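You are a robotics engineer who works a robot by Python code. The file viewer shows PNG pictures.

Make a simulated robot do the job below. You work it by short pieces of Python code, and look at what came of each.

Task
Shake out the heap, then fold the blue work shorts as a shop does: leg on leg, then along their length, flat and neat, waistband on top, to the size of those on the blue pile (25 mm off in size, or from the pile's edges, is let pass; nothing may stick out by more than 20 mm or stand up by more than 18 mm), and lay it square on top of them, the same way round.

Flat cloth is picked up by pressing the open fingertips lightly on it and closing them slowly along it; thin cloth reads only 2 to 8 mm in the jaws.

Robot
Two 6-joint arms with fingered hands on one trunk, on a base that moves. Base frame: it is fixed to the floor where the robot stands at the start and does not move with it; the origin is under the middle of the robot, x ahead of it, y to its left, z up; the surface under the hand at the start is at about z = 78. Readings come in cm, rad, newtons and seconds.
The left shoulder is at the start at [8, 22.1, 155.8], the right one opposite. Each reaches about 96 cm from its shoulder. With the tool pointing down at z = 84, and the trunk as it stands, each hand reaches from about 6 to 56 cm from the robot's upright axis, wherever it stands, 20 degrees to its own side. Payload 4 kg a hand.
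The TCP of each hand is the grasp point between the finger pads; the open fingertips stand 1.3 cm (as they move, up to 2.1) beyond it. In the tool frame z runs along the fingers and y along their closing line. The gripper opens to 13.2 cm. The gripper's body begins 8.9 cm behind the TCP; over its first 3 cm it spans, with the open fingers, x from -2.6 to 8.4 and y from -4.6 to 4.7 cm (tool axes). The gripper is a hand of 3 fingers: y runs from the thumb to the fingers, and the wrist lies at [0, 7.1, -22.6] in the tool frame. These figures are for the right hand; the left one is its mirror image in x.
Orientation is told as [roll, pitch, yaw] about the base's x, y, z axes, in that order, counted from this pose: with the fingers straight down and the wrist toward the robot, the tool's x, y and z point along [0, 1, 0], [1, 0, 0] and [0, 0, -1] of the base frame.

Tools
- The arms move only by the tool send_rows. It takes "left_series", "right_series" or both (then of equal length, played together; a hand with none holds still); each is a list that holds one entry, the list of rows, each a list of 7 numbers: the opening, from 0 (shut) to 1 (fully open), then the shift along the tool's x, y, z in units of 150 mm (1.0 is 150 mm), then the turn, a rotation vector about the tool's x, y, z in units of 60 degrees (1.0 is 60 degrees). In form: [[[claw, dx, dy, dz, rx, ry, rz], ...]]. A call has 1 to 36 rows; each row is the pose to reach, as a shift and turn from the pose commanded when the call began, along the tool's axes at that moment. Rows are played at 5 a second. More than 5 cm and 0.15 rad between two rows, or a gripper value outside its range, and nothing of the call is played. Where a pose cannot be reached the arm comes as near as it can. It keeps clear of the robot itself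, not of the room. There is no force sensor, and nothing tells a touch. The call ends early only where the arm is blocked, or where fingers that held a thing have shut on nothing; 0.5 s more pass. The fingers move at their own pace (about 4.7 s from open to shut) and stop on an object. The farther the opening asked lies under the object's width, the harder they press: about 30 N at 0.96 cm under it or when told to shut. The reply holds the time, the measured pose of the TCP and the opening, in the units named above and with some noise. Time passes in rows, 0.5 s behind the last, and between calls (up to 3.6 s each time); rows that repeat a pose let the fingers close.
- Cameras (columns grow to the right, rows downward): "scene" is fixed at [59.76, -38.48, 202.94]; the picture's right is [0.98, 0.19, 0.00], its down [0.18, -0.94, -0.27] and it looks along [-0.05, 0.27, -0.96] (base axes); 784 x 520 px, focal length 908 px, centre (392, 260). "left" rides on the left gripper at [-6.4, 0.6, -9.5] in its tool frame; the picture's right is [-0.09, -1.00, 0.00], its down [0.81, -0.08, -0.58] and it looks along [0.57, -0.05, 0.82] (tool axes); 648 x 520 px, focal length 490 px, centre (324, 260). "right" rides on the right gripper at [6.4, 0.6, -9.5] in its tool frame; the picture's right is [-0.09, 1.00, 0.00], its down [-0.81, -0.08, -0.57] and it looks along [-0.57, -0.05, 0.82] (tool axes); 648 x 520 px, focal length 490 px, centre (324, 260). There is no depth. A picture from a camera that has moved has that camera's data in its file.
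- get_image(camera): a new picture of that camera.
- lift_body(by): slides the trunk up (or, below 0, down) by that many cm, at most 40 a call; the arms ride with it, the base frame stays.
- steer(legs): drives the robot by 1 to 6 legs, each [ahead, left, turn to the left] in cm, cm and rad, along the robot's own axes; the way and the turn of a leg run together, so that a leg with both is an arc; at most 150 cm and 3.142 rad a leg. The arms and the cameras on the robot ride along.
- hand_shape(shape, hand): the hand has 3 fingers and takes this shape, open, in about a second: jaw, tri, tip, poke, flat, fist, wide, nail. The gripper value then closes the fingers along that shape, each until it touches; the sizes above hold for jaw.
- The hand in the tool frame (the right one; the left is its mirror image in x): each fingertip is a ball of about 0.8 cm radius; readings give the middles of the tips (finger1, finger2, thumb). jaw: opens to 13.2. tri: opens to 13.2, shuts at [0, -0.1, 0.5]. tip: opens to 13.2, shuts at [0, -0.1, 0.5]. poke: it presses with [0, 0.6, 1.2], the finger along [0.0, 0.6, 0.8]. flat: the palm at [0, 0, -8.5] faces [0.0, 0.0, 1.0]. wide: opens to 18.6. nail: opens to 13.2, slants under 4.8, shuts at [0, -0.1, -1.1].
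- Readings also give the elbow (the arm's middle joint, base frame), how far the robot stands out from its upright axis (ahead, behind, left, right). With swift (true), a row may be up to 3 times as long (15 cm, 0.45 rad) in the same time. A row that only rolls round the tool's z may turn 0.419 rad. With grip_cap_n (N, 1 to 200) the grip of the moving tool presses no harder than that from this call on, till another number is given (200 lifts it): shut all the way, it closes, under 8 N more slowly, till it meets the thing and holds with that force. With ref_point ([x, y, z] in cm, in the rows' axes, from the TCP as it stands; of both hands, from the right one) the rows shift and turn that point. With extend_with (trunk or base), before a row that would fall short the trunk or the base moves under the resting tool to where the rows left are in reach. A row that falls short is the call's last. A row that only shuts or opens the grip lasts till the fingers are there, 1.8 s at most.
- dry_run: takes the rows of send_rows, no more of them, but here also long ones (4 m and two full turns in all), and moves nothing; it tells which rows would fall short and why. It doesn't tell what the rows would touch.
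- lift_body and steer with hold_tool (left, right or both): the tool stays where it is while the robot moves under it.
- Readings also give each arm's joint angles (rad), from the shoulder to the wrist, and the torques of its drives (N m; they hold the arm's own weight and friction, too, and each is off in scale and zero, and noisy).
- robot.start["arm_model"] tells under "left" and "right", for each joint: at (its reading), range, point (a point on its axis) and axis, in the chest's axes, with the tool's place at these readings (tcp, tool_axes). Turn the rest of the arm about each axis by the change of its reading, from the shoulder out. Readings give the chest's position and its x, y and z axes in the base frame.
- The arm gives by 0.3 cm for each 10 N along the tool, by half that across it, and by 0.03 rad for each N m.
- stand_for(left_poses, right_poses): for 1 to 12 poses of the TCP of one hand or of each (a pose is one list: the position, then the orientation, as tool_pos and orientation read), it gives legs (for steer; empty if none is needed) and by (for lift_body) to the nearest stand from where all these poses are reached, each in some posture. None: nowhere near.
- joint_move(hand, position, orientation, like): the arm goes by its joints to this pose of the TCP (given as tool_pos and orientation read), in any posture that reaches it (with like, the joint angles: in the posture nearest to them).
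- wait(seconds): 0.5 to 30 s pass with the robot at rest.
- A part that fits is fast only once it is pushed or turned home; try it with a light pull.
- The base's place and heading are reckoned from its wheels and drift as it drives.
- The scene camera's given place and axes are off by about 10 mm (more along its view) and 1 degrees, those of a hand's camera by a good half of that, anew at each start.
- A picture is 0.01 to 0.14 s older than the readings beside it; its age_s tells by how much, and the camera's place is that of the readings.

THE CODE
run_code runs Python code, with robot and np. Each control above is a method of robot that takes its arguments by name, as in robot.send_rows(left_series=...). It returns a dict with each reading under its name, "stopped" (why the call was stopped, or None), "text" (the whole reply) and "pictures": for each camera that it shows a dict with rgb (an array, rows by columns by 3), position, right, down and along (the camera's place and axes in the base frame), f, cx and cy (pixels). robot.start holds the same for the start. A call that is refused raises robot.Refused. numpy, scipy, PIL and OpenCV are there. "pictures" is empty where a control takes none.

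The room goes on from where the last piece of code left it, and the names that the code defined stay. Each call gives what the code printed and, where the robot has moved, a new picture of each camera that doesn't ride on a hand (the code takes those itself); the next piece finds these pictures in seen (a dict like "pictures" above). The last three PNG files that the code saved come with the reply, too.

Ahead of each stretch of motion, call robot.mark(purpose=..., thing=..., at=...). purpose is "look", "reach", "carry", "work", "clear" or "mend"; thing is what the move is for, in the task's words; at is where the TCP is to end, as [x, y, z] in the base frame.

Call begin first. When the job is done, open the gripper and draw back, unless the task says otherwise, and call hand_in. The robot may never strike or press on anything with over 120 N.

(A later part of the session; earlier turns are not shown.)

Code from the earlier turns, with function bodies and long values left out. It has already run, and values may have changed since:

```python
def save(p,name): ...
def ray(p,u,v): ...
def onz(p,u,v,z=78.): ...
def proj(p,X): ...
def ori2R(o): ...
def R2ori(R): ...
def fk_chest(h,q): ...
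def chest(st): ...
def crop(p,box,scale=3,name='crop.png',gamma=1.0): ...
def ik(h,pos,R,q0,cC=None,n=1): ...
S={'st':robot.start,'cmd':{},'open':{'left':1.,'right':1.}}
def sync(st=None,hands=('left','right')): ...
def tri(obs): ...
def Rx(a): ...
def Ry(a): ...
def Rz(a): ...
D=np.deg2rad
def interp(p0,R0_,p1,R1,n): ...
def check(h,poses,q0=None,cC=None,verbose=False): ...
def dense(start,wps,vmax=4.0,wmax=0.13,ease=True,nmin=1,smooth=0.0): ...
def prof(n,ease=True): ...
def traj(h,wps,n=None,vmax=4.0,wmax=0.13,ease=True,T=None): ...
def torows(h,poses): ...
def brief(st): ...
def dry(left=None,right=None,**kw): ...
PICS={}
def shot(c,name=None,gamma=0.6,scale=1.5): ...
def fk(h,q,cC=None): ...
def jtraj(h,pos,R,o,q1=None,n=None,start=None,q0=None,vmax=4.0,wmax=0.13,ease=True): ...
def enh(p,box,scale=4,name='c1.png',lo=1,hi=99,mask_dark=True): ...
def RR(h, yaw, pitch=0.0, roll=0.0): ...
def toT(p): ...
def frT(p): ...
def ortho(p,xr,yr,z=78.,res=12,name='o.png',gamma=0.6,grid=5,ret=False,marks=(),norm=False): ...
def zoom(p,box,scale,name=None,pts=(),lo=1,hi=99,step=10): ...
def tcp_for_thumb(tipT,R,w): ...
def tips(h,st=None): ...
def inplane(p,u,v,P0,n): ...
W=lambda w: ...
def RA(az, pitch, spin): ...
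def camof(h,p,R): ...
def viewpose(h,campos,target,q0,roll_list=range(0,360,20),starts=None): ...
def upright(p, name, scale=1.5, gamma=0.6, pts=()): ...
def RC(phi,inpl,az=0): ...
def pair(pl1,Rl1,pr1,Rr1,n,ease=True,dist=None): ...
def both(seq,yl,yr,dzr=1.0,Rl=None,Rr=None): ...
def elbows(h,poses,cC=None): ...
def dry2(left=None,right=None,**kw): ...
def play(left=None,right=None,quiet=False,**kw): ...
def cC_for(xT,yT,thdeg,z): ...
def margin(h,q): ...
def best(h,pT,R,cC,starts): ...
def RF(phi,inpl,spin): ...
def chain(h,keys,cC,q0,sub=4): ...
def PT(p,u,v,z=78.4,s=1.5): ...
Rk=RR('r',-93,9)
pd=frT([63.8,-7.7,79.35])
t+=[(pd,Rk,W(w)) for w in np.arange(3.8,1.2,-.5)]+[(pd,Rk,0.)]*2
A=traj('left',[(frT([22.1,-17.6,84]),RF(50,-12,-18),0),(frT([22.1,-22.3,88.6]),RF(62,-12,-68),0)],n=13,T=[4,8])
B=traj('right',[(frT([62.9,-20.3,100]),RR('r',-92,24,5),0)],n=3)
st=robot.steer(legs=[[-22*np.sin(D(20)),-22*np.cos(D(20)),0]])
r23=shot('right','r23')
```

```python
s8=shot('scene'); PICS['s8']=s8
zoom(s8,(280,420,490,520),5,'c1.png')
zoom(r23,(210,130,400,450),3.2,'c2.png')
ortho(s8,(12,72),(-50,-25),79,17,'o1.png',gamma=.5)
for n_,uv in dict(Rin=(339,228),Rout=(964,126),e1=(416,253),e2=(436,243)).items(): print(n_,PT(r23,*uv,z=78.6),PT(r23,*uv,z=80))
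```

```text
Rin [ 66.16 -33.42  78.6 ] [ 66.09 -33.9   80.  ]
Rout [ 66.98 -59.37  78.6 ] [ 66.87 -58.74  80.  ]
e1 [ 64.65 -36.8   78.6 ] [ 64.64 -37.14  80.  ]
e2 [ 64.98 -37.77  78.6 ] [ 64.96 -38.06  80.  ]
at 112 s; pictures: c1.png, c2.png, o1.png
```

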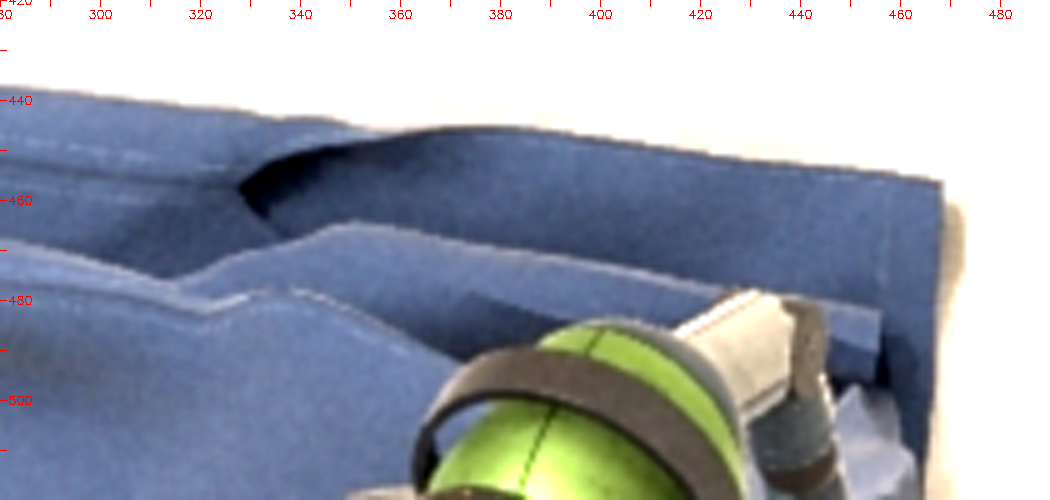

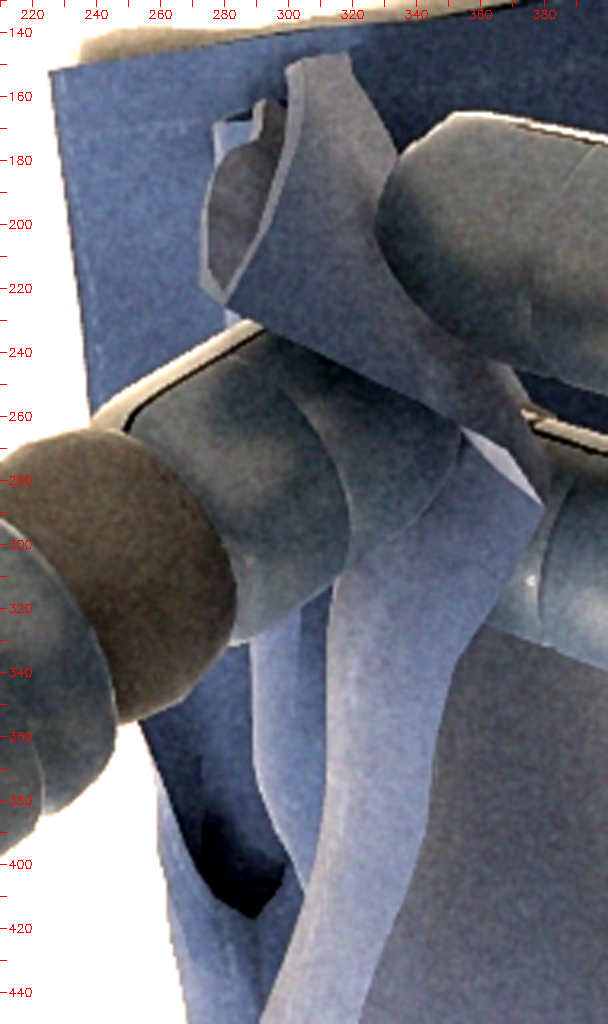

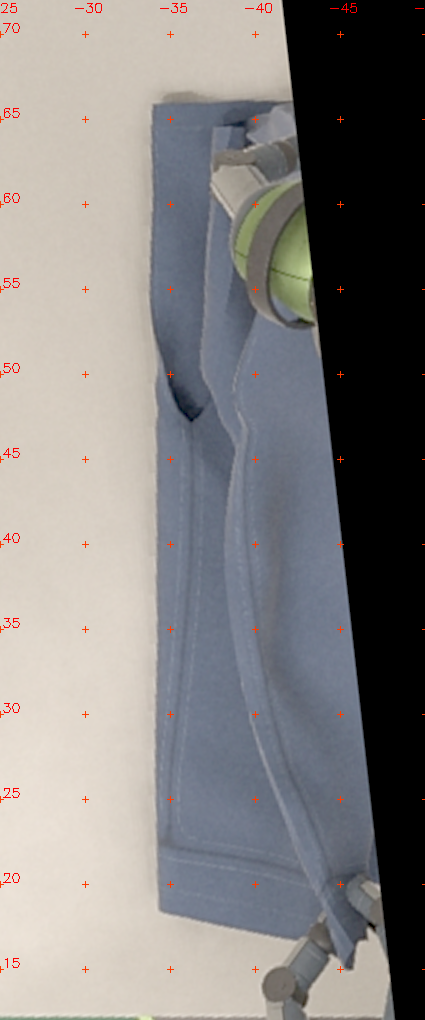

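```python
A=traj('left',[(frT([21.7,-47,86.8]),RF(55,-12,-115),0),(frT([21.5,-48.8,82.5]),RF(40,-12,-168),0)],n=17,T=[7,8])
B=traj('right',[(frT([63.2,-50,92]),RR('r',-92,20,15),0),(frT([64.1,-57.5,83]),RR('r',-92,14,27),0)],n=17,T=[7,8])
print(check('left',A),check('right',B)); print([round(np.linalg.norm(a[0]-b[0]),1) for a,b in zip(A,B)])
if dry2(left=A,right=B):
    st=play(left=A,right=B); print(st['left_fingertips'],st['right_fingertips'])
    r24=shot('right','r24'); l13=shot('left','l13')
```

```text
(array([-1.59, -0.26,  0.  ,  1.77, -1.38, -1.53, -1.54]), np.float64(0.0), np.float64(0.1)) (array([ 0.42,  0.33,  0.  ,  1.19,  1.2 , -1.41,  1.37]), np.float64(0.0), np.float64(0.06))
[np.float64(42.2), np.float64(42.1), np.float64(42.0), np.float64(41.9), np.float64(41.9), np.float64(41.9), np.float64(41.9), np.float64(41.9), np.float64(42.1), np.float64(42.2), np.float64(42.4), np.float64(42.5), np.float64(42.7), np.float64(42.9), np.float64(43.2), np.float64(43.4), np.float64(43.5)]
t 116.1 stopped None base [-1.81, -52.21, 0.422] chest z 138.68
  left [25.29, -47.04, 82.46] [-0.037, 0.682, -2.789] w 0.0 q [-1.6  -0.26  0.    1.77 -1.38 -1.55 -1.54]
  right [68.4, -52.44, 82.99] [0.227, 0.473, -1.536] w 0.93 q [ 0.42  0.32  0.    1.23  1.19 -1.42  1.38]
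[[-1.28, 0.27, 0.5], [1.14, 0.62, 0.61], [-0.01, -0.63, 0.35]] [[1.23, 0.78, 0.28], [-1.22, 0.77, 0.24], [0.05, -0.43, -0.08]]
at 116 s; pictures: scene, r24.png, l13.png
```

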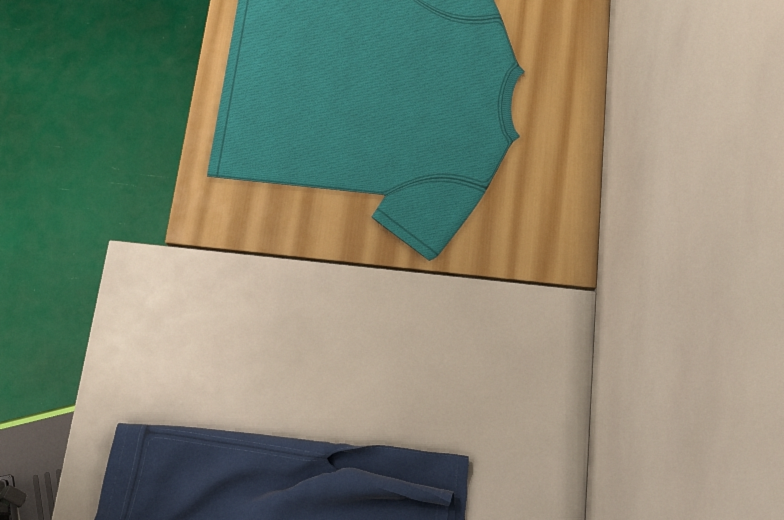

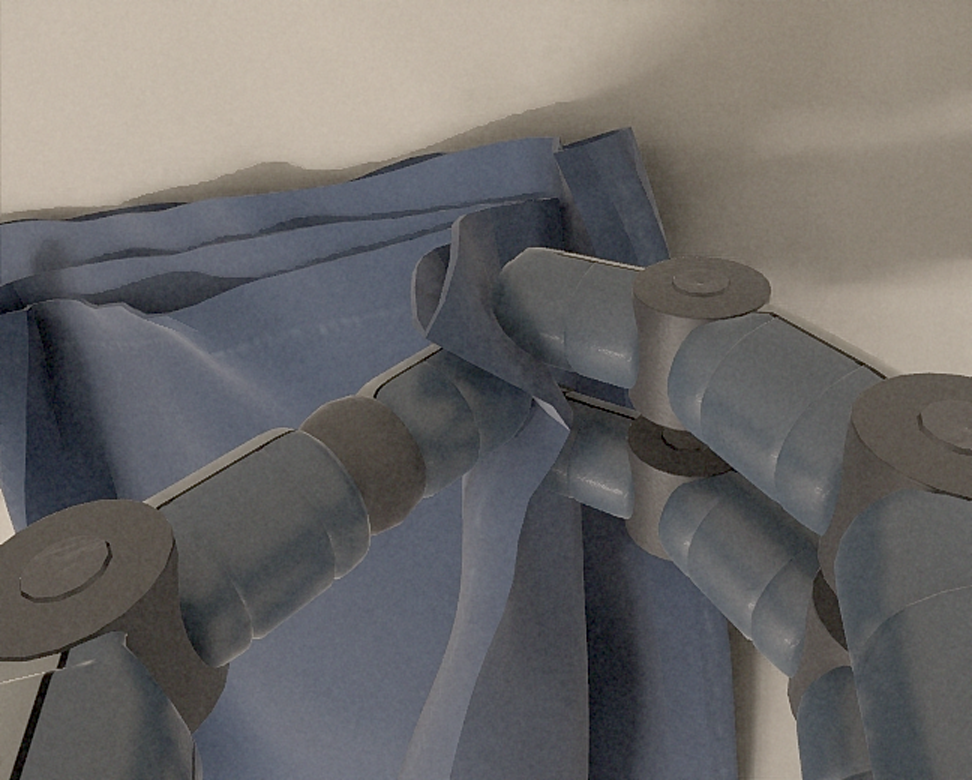

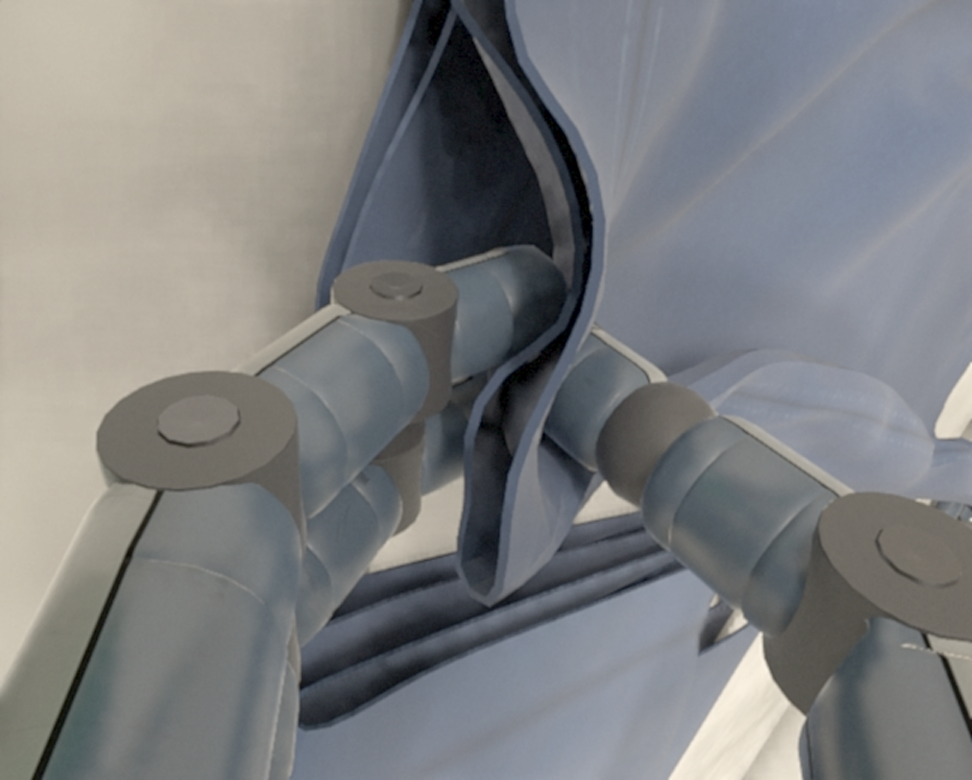

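```python
s9=shot('scene'); PICS['s9']=s9
zoom(s9,(200,410,490,520),3.8,'c1.png')
ortho(r24,(48,72),(-66,-32),79.2,30,'o1.png',gamma=.55,grid=2)
zoom(r24,(0,110,220,380),3.8,'c2.png')
```

```text
at 116 s; pictures: c1.png, o1.png, c2.png
```

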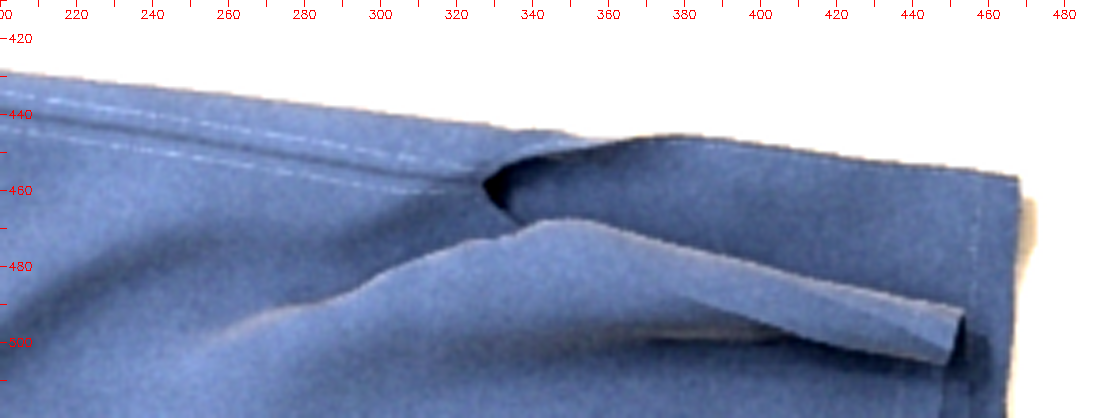

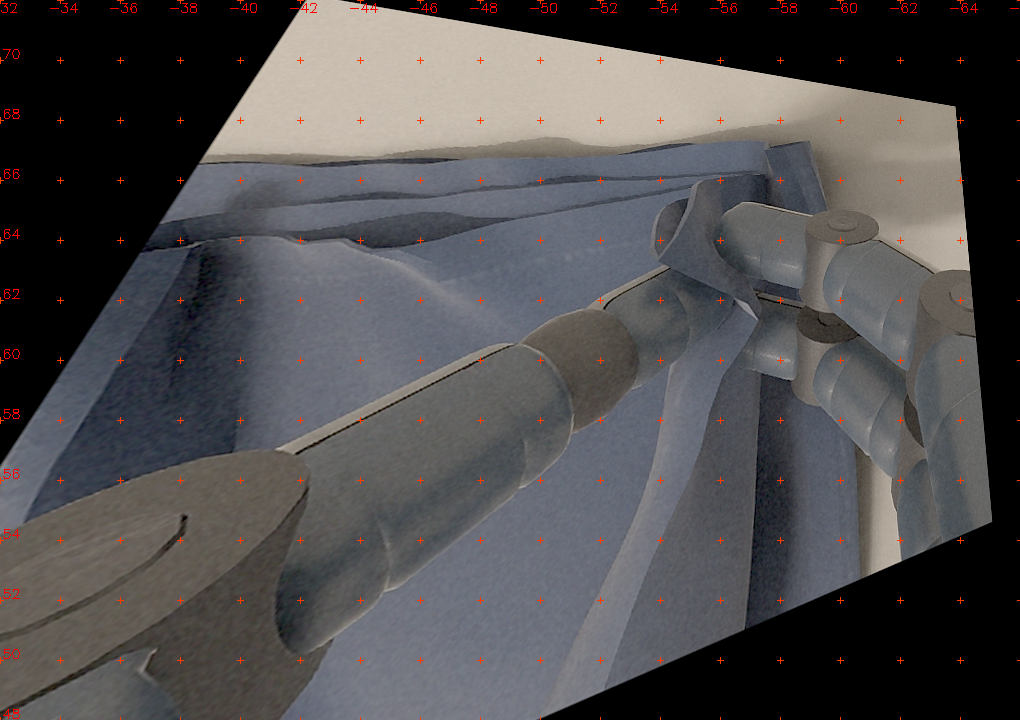

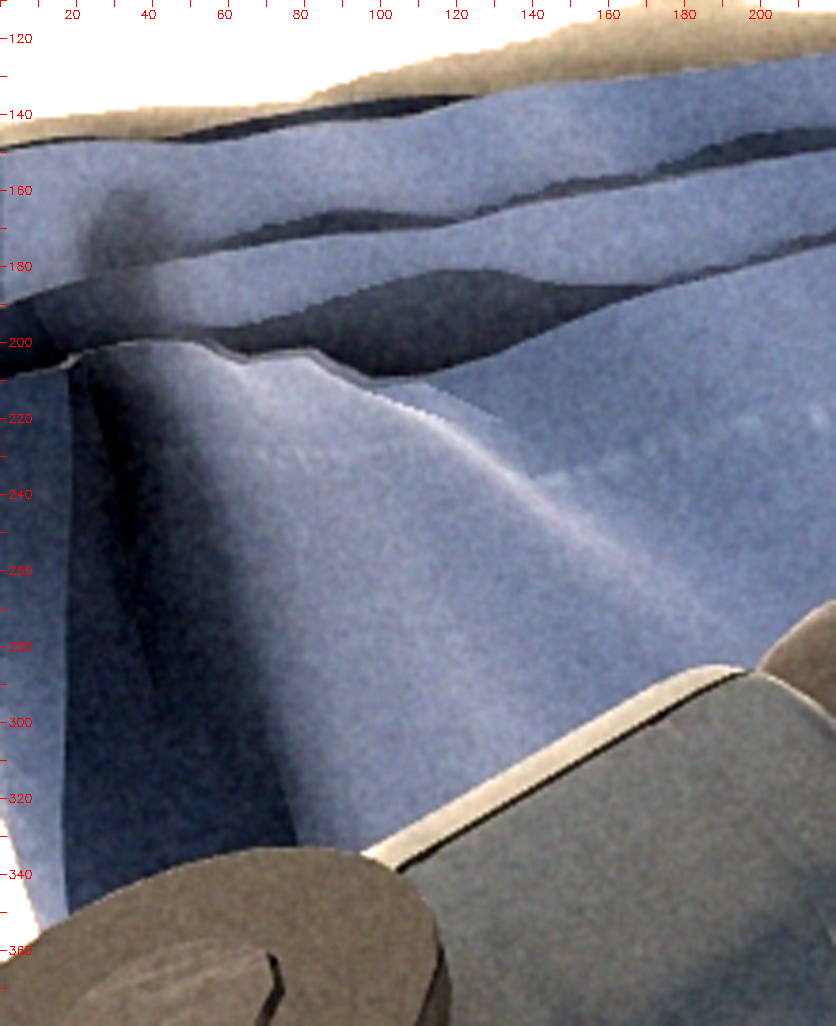

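```python
for ph,sp in [(60,-100),(60,-120),(70,-110),(55,-135),(75,-95)]:
    A=traj('left',[(frT([21.7,-42,88]),RF((40+ph)/2,-12,(sp-168)/2),0),(frT([22,-35,94.8]),RF(ph,-12,sp),0),(frT([22,-29.5,91.5]),RF(ph,-12,sp),0)],n=16,T=[5,5,4])
    print(ph,sp,check('left',A),elbows('left',A)[:,4].min().round(2))
B=traj('right',[(frT([63.5,-47,93]),RR('r',-92,18,15),0),(frT([63.3,-36,103.5]),RR('r',-92,22,0),0),(frT([63.3,-28,101]),RR('r',-92,22,0),0)],n=16,T=[5,5,4])
print(check('right',B))
```

```text
60 -100 (array([-1.02, -0.68,  0.  ,  2.31, -1.14, -1.52, -0.73]), np.float64(0.0), np.float64(0.07)) -1.81
60 -120 (array([-1.13, -0.69,  0.  ,  2.24, -1.35, -1.49, -0.87]), np.float64(0.0), np.float64(0.06)) -1.74
70 -110 (array([-1.18, -0.71,  0.  ,  2.19, -1.38, -1.56, -0.54]), np.float64(0.0), np.float64(0.09)) -1.81
55 -135 (array([-1.13, -0.7 ,  0.  ,  2.24, -1.42, -1.39, -1.1 ]), np.float64(0.0), np.float64(0.06)) -1.65
75 -95 (array([-1.15, -0.73,  0.  ,  2.2 , -1.27, -1.53, -0.29]), np.float64(0.0), np.float64(0.12)) -1.84
(array([-0.31,  0.63,  0.  ,  1.38,  0.34, -1.29,  2.15]), np.float64(0.0), np.float64(0.09))
at 116 s; pictures: none, as the robot has not moved
```

```python
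A=traj('left',[(frT([21.7,-42,88]),RF(50,-12,-140),0),(frT([22,-35,94.3]),RF(62,-12,-110),0),(frT([22,-29,91.3]),RF(62,-12,-100),0)],n=18,T=[5,5,4])
B=traj('right',[(frT([63.5,-47,93]),RR('r',-92,18,15),0),(frT([63.1,-36,103.3]),RR('r',-92,22,0),0),(frT([63.1,-29,102.6]),RR('r',-92,22,0),0)],n=18,T=[5,5,4])
print([round(np.linalg.norm(a[0]-b[0]),1) for a,b in zip(A,B)])
if dry2(left=A,right=B):
    robot.mark(purpose='mend',thing='blue work shorts: leg fold off the centre line',at=B[-1][0].tolist())
    st=play(left=A,right=B); print(st['left_fingertips'],st['right_fingertips'])
    r25=shot('right','r25'); l14=shot('left','l14')
```

```text
[np.float64(43.4), np.float64(43.2), np.float64(43.0), np.float64(42.8), np.float64(42.6), np.float64(42.5), np.float64(42.4), np.float64(42.3), np.float64(42.2), np.float64(42.1), np.float64(42.1), np.float64(42.1), np.float64(42.1), np.float64(42.2), np.float64(42.4), np.float64(42.5), np.float64(42.6), np.float64(42.6)]
t 121.3 stopped None base [-1.81, -52.21, 0.422] chest z 138.68
  left [24.2, -27.29, 91.34] [0.864, 0.157, -1.574] w 0.0 q [-1.06 -0.7   0.    2.3  -1.17 -1.53 -0.67]
  right [65.13, -24.07, 102.57] [0.384, 0.014, -1.522] w 0.93 q [-0.3   0.61  0.    1.47  0.35 -1.36  2.16]
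[[-1.22, 0.36, 0.66], [1.14, 0.62, 0.61], [-0.01, -0.63, 0.35]] [[1.23, 0.78, 0.28], [-1.22, 0.77, 0.24], [0.05, -0.43, -0.08]]
at 122 s; pictures: scene, r25.png, l14.png
```

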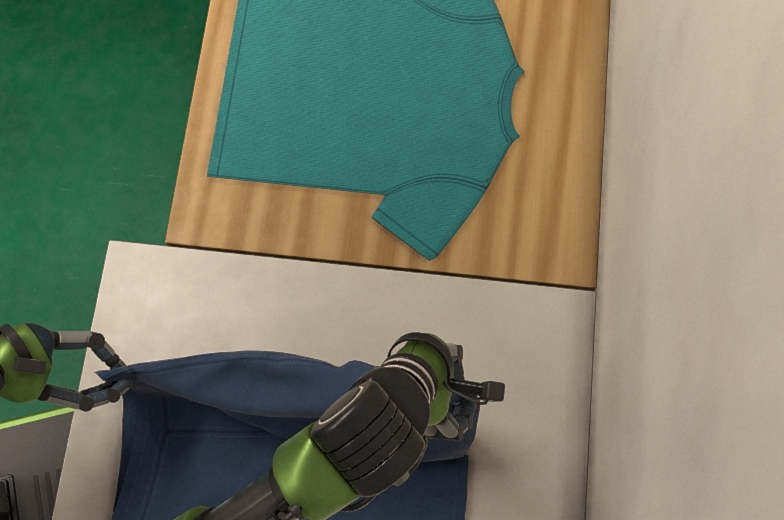

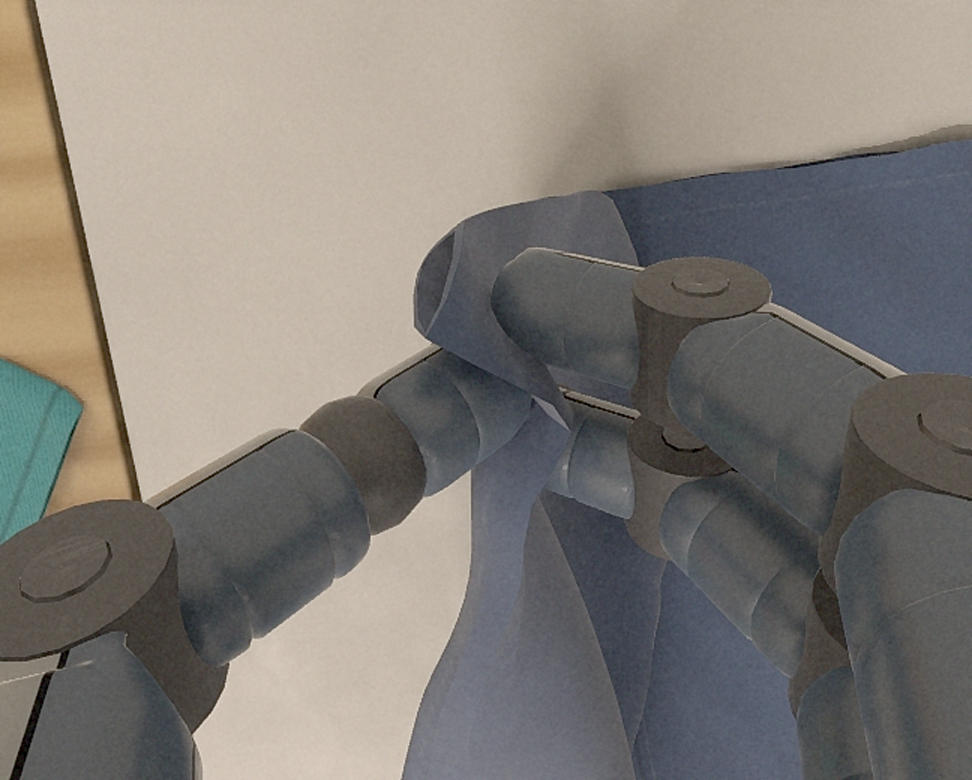

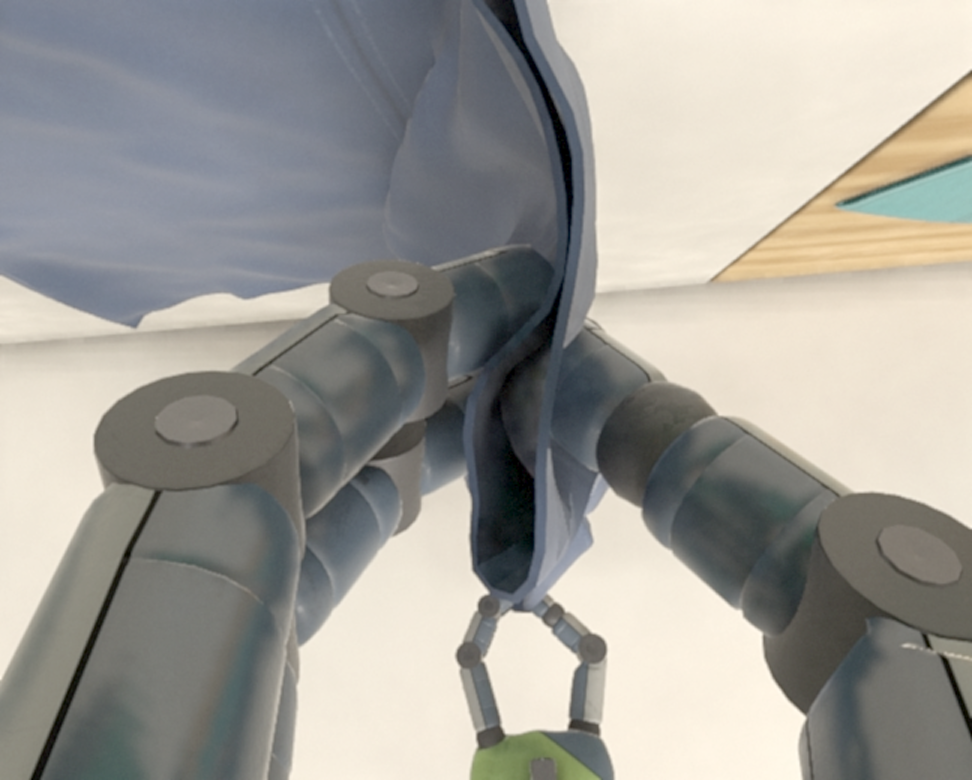

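```python
T_=[3,2,6,6]
A=traj('left',[(frT([22,-31.8,94.0]),RF(62,-12,-100),0),(frT([22,-34,94.0]),RF(62,-12,-105),0),(frT([21.8,-41.5,87.3]),RF(53,-12,-135),0),(frT([21.5,-48.6,81.6]),RF(40,-12,-172),0)],n=22,T=T_)
B=traj('right',[(frT([63.1,-31.8,105.8]),RR('r',-92,22,3),0),(frT([63.2,-34.6,104.4]),RR('r',-92,22,8),0),(frT([63.7,-46,93]),RR('r',-92,18,25),0),(frT([64.2,-57.5,82.2]),RR('r',-92,14,45),0)],n=22,T=T_)
print(check('left',A),check('right',B)); print([round(np.linalg.norm(a[0]-b[0]),1) for a,b in zip(A,B)])
if dry2(left=A,right=B):
    robot.mark(purpose='work',thing='blue work shorts: fold leg on leg',at=B[-1][0].tolist())
    st=play(left=A,right=B); print(st['left_fingertips'],st['right_fingertips'])
    r26=shot('right','r26'); l15=shot('left','l15')
```

```text
(array([-1.59, -0.27,  0.  ,  1.75, -1.4 , -1.48, -1.56]), np.float64(0.0), np.float64(0.07)) (array([ 0.5 ,  0.42,  0.  ,  0.86,  1.52, -1.5 ,  1.14]), np.float64(0.0), np.float64(0.12))
[np.float64(42.6), np.float64(42.7), np.float64(42.7), np.float64(42.7), np.float64(42.7), np.float64(42.6), np.float64(42.5), np.float64(42.4), np.float64(42.4), np.float64(42.4), np.float64(42.4), np.float64(42.4), np.float64(42.5), np.float64(42.5), np.float64(42.6), np.float64(42.7), np.float64(42.9), np.float64(43.0), np.float64(43.2), np.float64(43.4), np.float64(43.5), np.float64(43.6)]
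t 127.5 stopped None base [-1.81, -52.21, 0.422] chest z 138.68
  left [25.28, -46.88, 81.63] [-0.094, 0.693, -2.88] w 0.0 q [-1.61 -0.27  0.    1.74 -1.4  -1.5  -1.56]
  right [68.48, -52.41, 82.19] [0.209, 0.789, -1.545] w 0.93 q [ 0.51  0.39  0.    0.91  1.52 -1.5   1.16]
[[-1.23, 0.24, 0.5], [1.14, 0.62, 0.61], [-0.01, -0.63, 0.35]] [[1.23, 0.78, 0.28], [-1.22, 0.77, 0.24], [-0.08, -0.3, -0.08]]
at 128 s; pictures: scene, r26.png, l15.png
```

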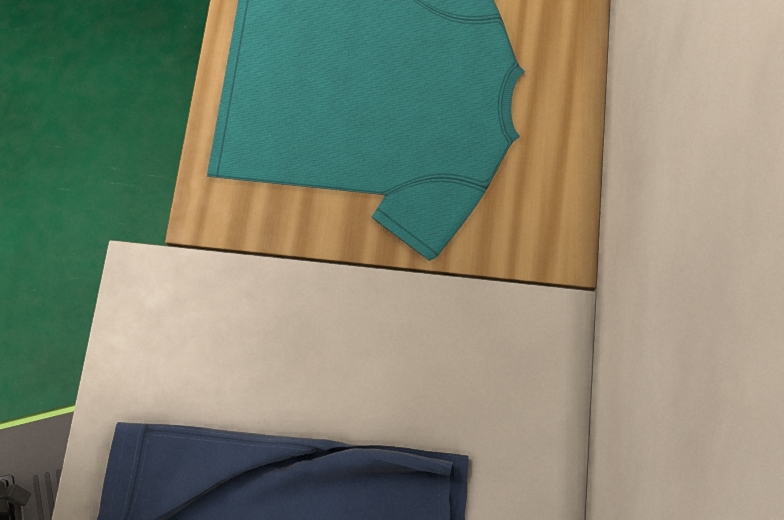

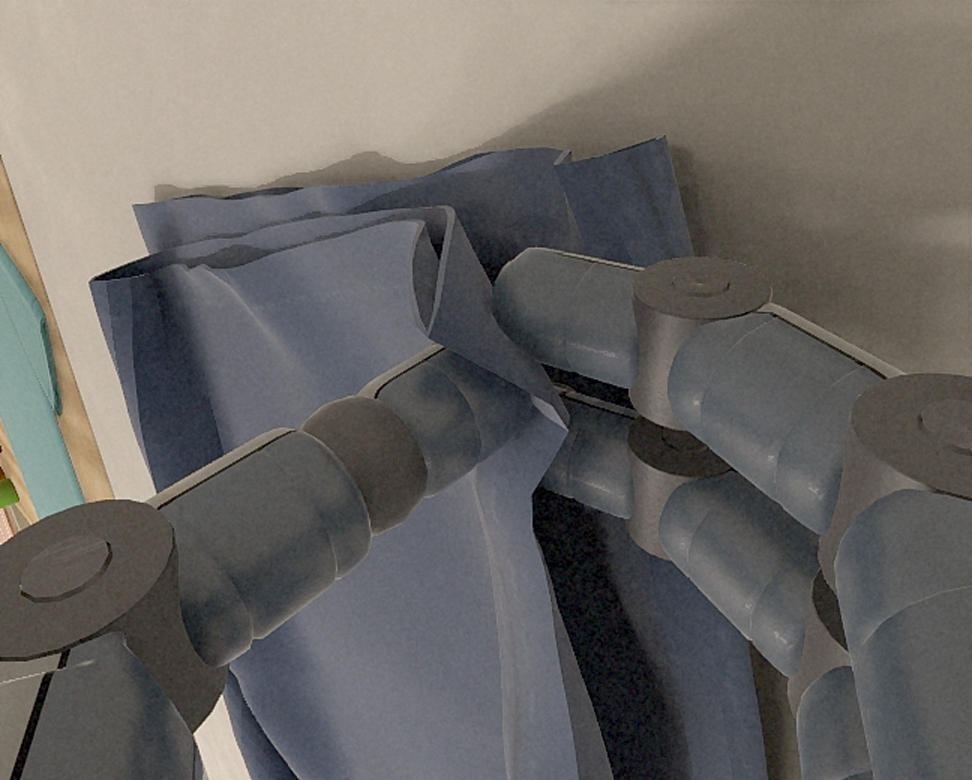

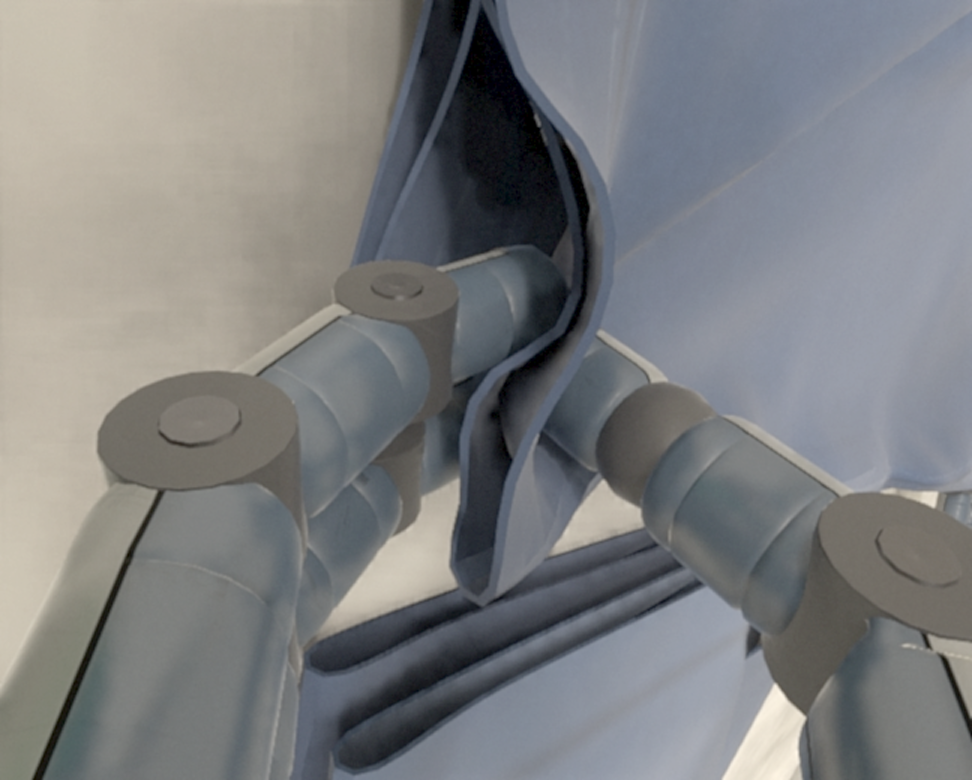

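```python
s10=shot('scene'); PICS['s10']=s10
zoom(s10,(90,400,490,520),2.8,'c1.png')
ortho(s10,(12,72),(-50,-25),79.3,17,'o1.png',gamma=.5)
ortho(r26,(40,72),(-66,-28),79.2,26,'o2.png',gamma=.55,grid=2)
```

```text
at 128 s; pictures: c1.png, o1.png, o2.png
```

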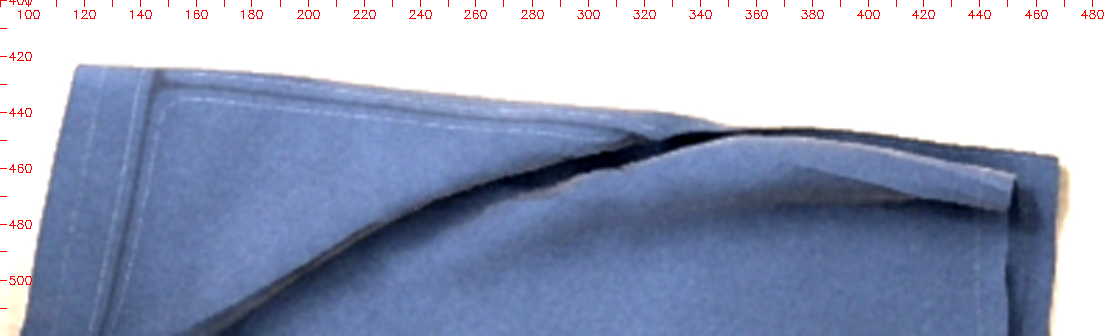

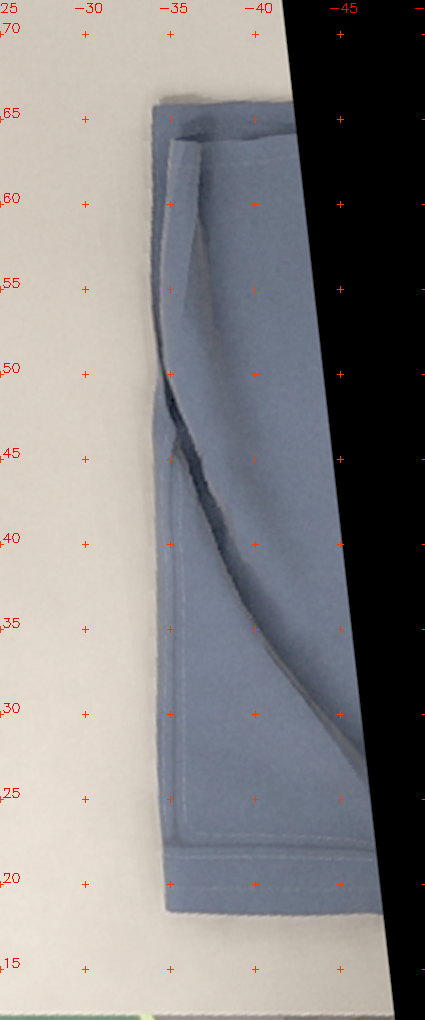

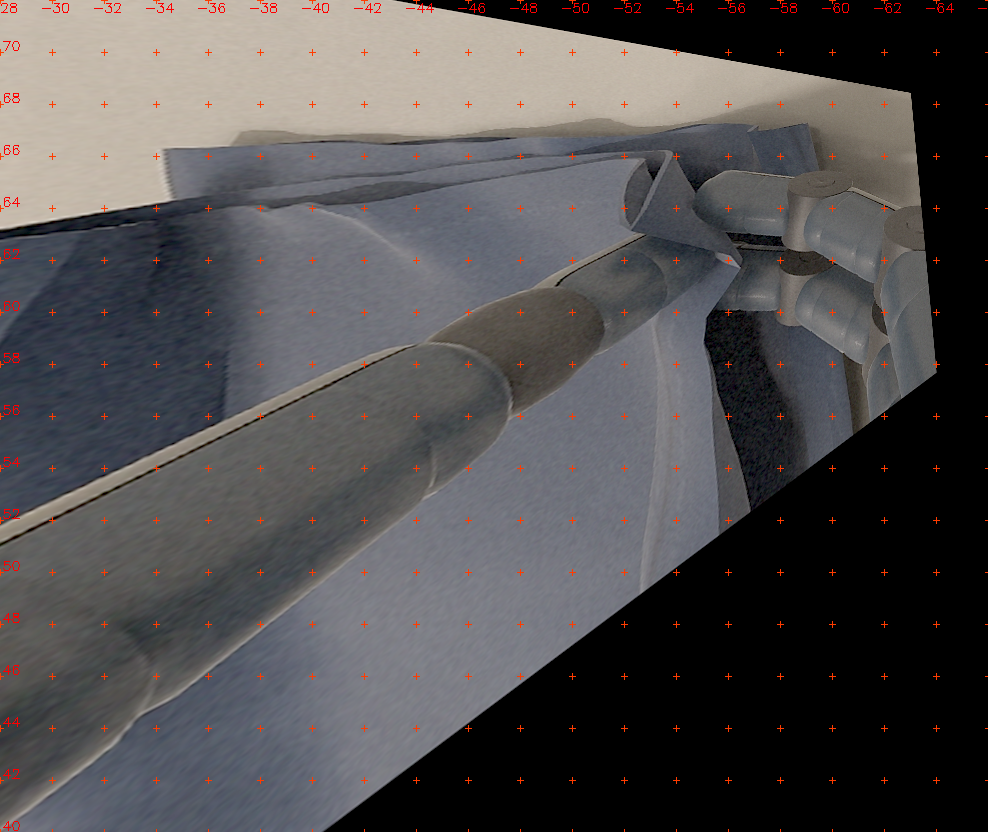

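```python
A=traj('left',[(frT([21.3,-49.5,81.4]),RF(40,-12,-174),0),(frT([21.3,-49.8,80.7]),RF(40,-12,-176),0)],n=7,T=[4,2])
B=traj('right',[(frT([64.4,-60.3,83]),RR('r',-92,14,45),0),(frT([64.3,-61.2,81.8]),RR('r',-92,14,45),0)],n=7,T=[4,2])
print(check('left',A),check('right',B)); print([round(np.linalg.norm(a[0]-b[0]),1) for a,b in zip(A,B)])
if dry2(left=A,right=B):
    st=play(left=A,right=B); print(st['left_fingertips'],st['right_fingertips'])
    r27=shot('right','r27'); l16=shot('left','l16')
    s11=shot('scene'); PICS['s11']=s11; zoom(s11,(90,400,490,520),2.8,'c1.png')
```

```text
(array([-1.62, -0.26,  0.  ,  1.7 , -1.41, -1.46, -1.57]), np.float64(0.0), np.float64(0.02)) (array([ 0.57,  0.46,  0.  ,  0.79,  1.5 , -1.56,  1.1 ]), np.float64(0.0), np.float64(0.04))
[np.float64(43.7), np.float64(43.9), np.float64(44.1), np.float64(44.4), np.float64(44.5), np.float64(44.5), np.float64(44.5)]
t 129.4 stopped None base [-1.81, -52.21, 0.422] chest z 138.68
  left [25.17, -48.04, 80.73] [-0.155, 0.693, -2.972] w 0.0 q [-1.63 -0.25  0.    1.7  -1.41 -1.47 -1.58]
  right [68.9, -56.01, 81.77] [0.209, 0.791, -1.545] w 0.93 q [ 0.58  0.44  0.    0.83  1.5  -1.57  1.12]
[[-1.23, 0.24, 0.5], [1.14, 0.62, 0.61], [-0.01, -0.63, 0.35]] [[1.23, 0.78, 0.28], [-1.22, 0.77, 0.24], [-0.08, -0.3, -0.08]]
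at 129 s; pictures: scene, r27.png, l16.png, c1.png
```

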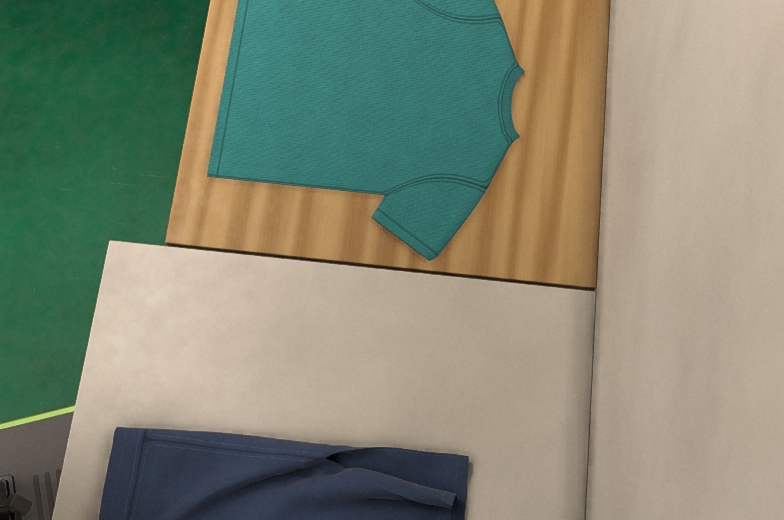

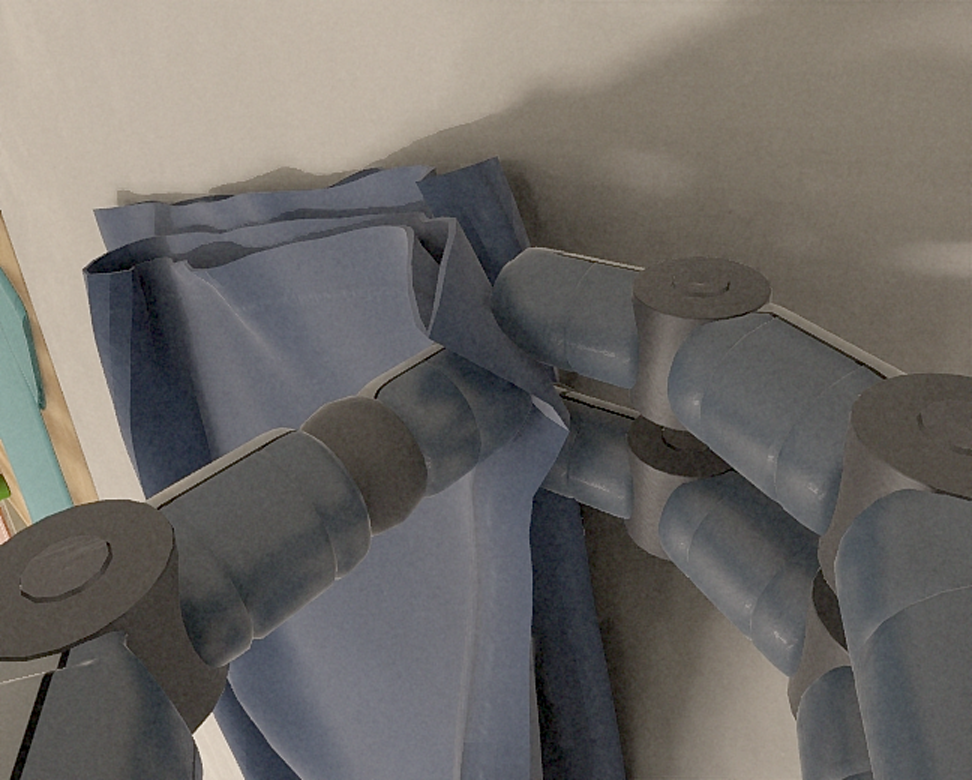

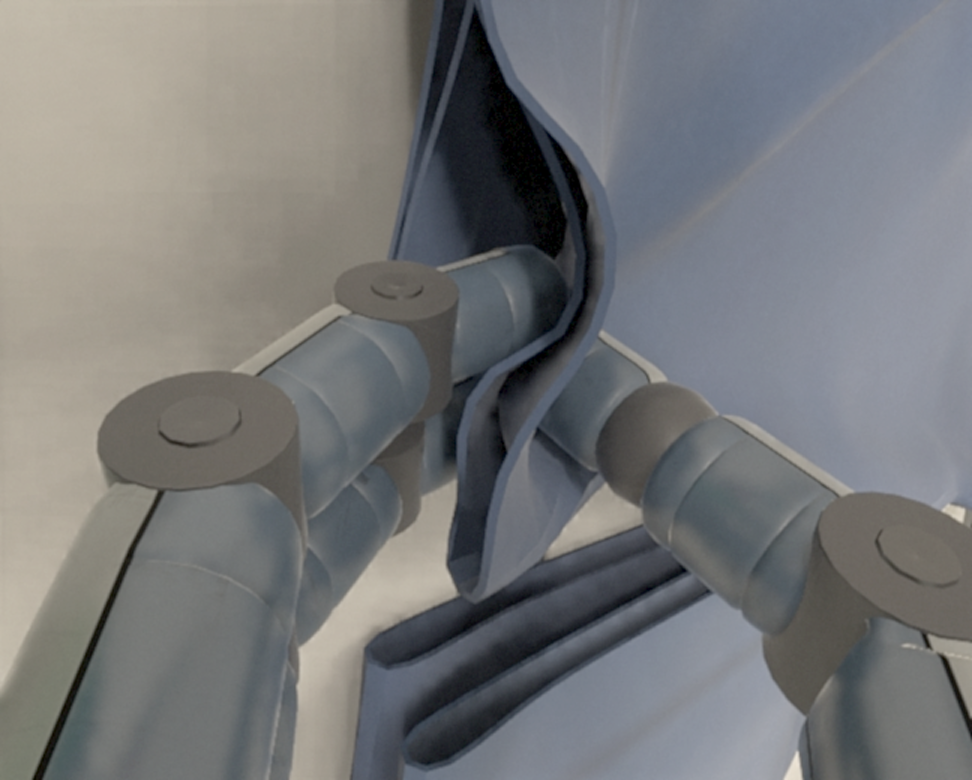

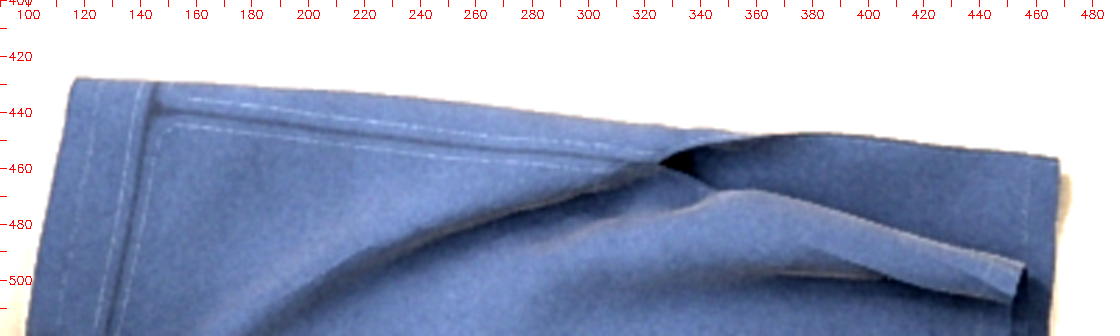

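```python
pl,Rl=S['cmd']['left']; pr,Rr=S['cmd']['right']
A=[(pl,Rl,W(1.8))]+traj('left',[(frT([18.5,-50.2,80.7]),RF(36,-12,-176),W(1.8)),(frT([16.3,-50.3,81.0]),RF(30,-12,-176),W(1.8)),(frT([16.3,-49,86]),RF(24,-8,-174),W(1.8)),(frT([18,-40,92]),RF(12,0,-170),W(4))],n=13,T=[3,2.5,3,4])
A=[(p,R,max(o,W(1.8))) for p,R,o in A]
B=[(pr,Rr,W(2.2))]+traj('right',[(frT([64.3,-64,81.8]),RR('r',-92,14,45),W(2.2)),(frT([64,-66,84]),RR('r',-92,16,40),W(2.2)),(frT([58,-60,100]),RR('r',-90,28,15),W(7)),(frT([46,-50,116]),RR('r',-88,36,0),W(12.5))],n=20,T=[3,2,6,7])
B=[(p,R,max(o,W(2.2))) for p,R,o in B]
print(check('left',A),check('right',B))
if dry2(left=A,right=B):
    robot.mark(purpose='clear',thing='blue work shorts, folded leg on leg',at=B[-1][0].tolist())
    st=play(left=A,right=B)
    r28=shot('right','r28'); l17=shot('left','l17')
```

```text
(array([-1.12, -0.53,  0.  ,  2.45, -0.7 , -1.33, -2.22]), np.float64(0.0), np.float64(0.14)) (array([-0.15,  0.25,  0.  ,  2.56,  0.4 , -1.96,  2.12]), np.float64(0.0), np.float64(0.25))
right hand would fall short: row 21 (row 21: joint 3 at its end (1 is at the shoulder); short by 1.1 cm and 0.017 rad; the last pose is in reach with the trunk moved by 5.0 cm; with extend_with the robot looks for a place from which the rows are in reach)
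left fingertips at the last pose, as now bent (base frame): [[20.6, -37.5, 91.4], [20.9, -39.9, 91.4], [21.7, -38.4, 91.8]]
right fingertips at the last pose, as now bent (base frame): [[51.0, -47.0, 116.5], [49.0, -47.2, 115.1], [49.6, -46.0, 116.1]]
at 129 s; pictures: scene
```

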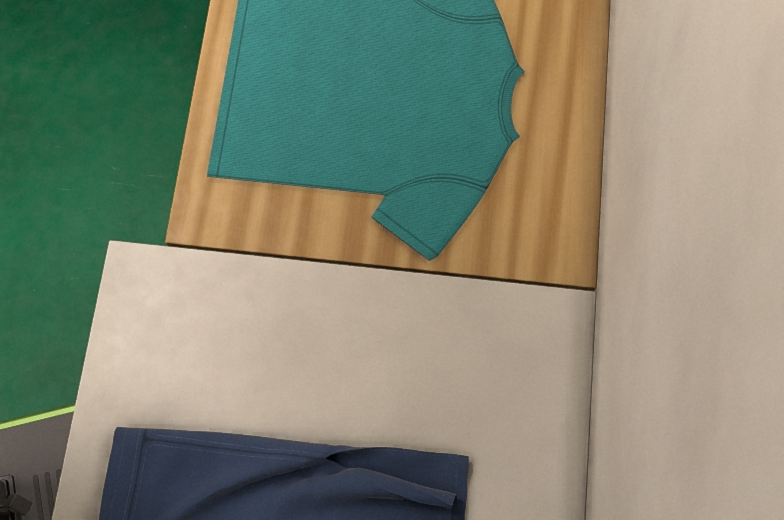

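```python
B=[(pr,Rr,W(2.2))]+traj('right',[(frT([64.3,-64,81.8]),RR('r',-92,14,45),W(2.2)),(frT([64,-66,84]),RR('r',-92,16,40),W(2.2)),(frT([58,-60,98]),RR('r',-90,28,15),W(7)),(frT([46,-50,111]),RR('r',-88,36,0),W(12.5))],n=19,T=[3,2,6,7])
B=[(p,R,max(o,W(2.2))) for p,R,o in B]
if dry2(left=A,right=B):
    robot.mark(purpose='clear',thing='blue work shorts, folded leg on leg',at=B[-1][0].tolist())
    st=play(left=A,right=B)
    r28=shot('right','r28'); l17=shot('left','l17')
```

```text
t 135.5 stopped None base [-1.81, -52.21, 0.422] chest z 138.68
  left [21.1, -38.55, 92.01] [0.037, 0.209, -2.885] w 3.86 q [-1.15 -0.52  0.    2.45 -0.72 -1.35 -2.2 ]
  right [49.74, -46.28, 110.98] [0.627, -0.024, -1.461] w 12.66 q [-0.15  0.08  0.    2.54  0.38 -1.78  2.04]
at 135 s; pictures: scene, r28.png, l17.png
```

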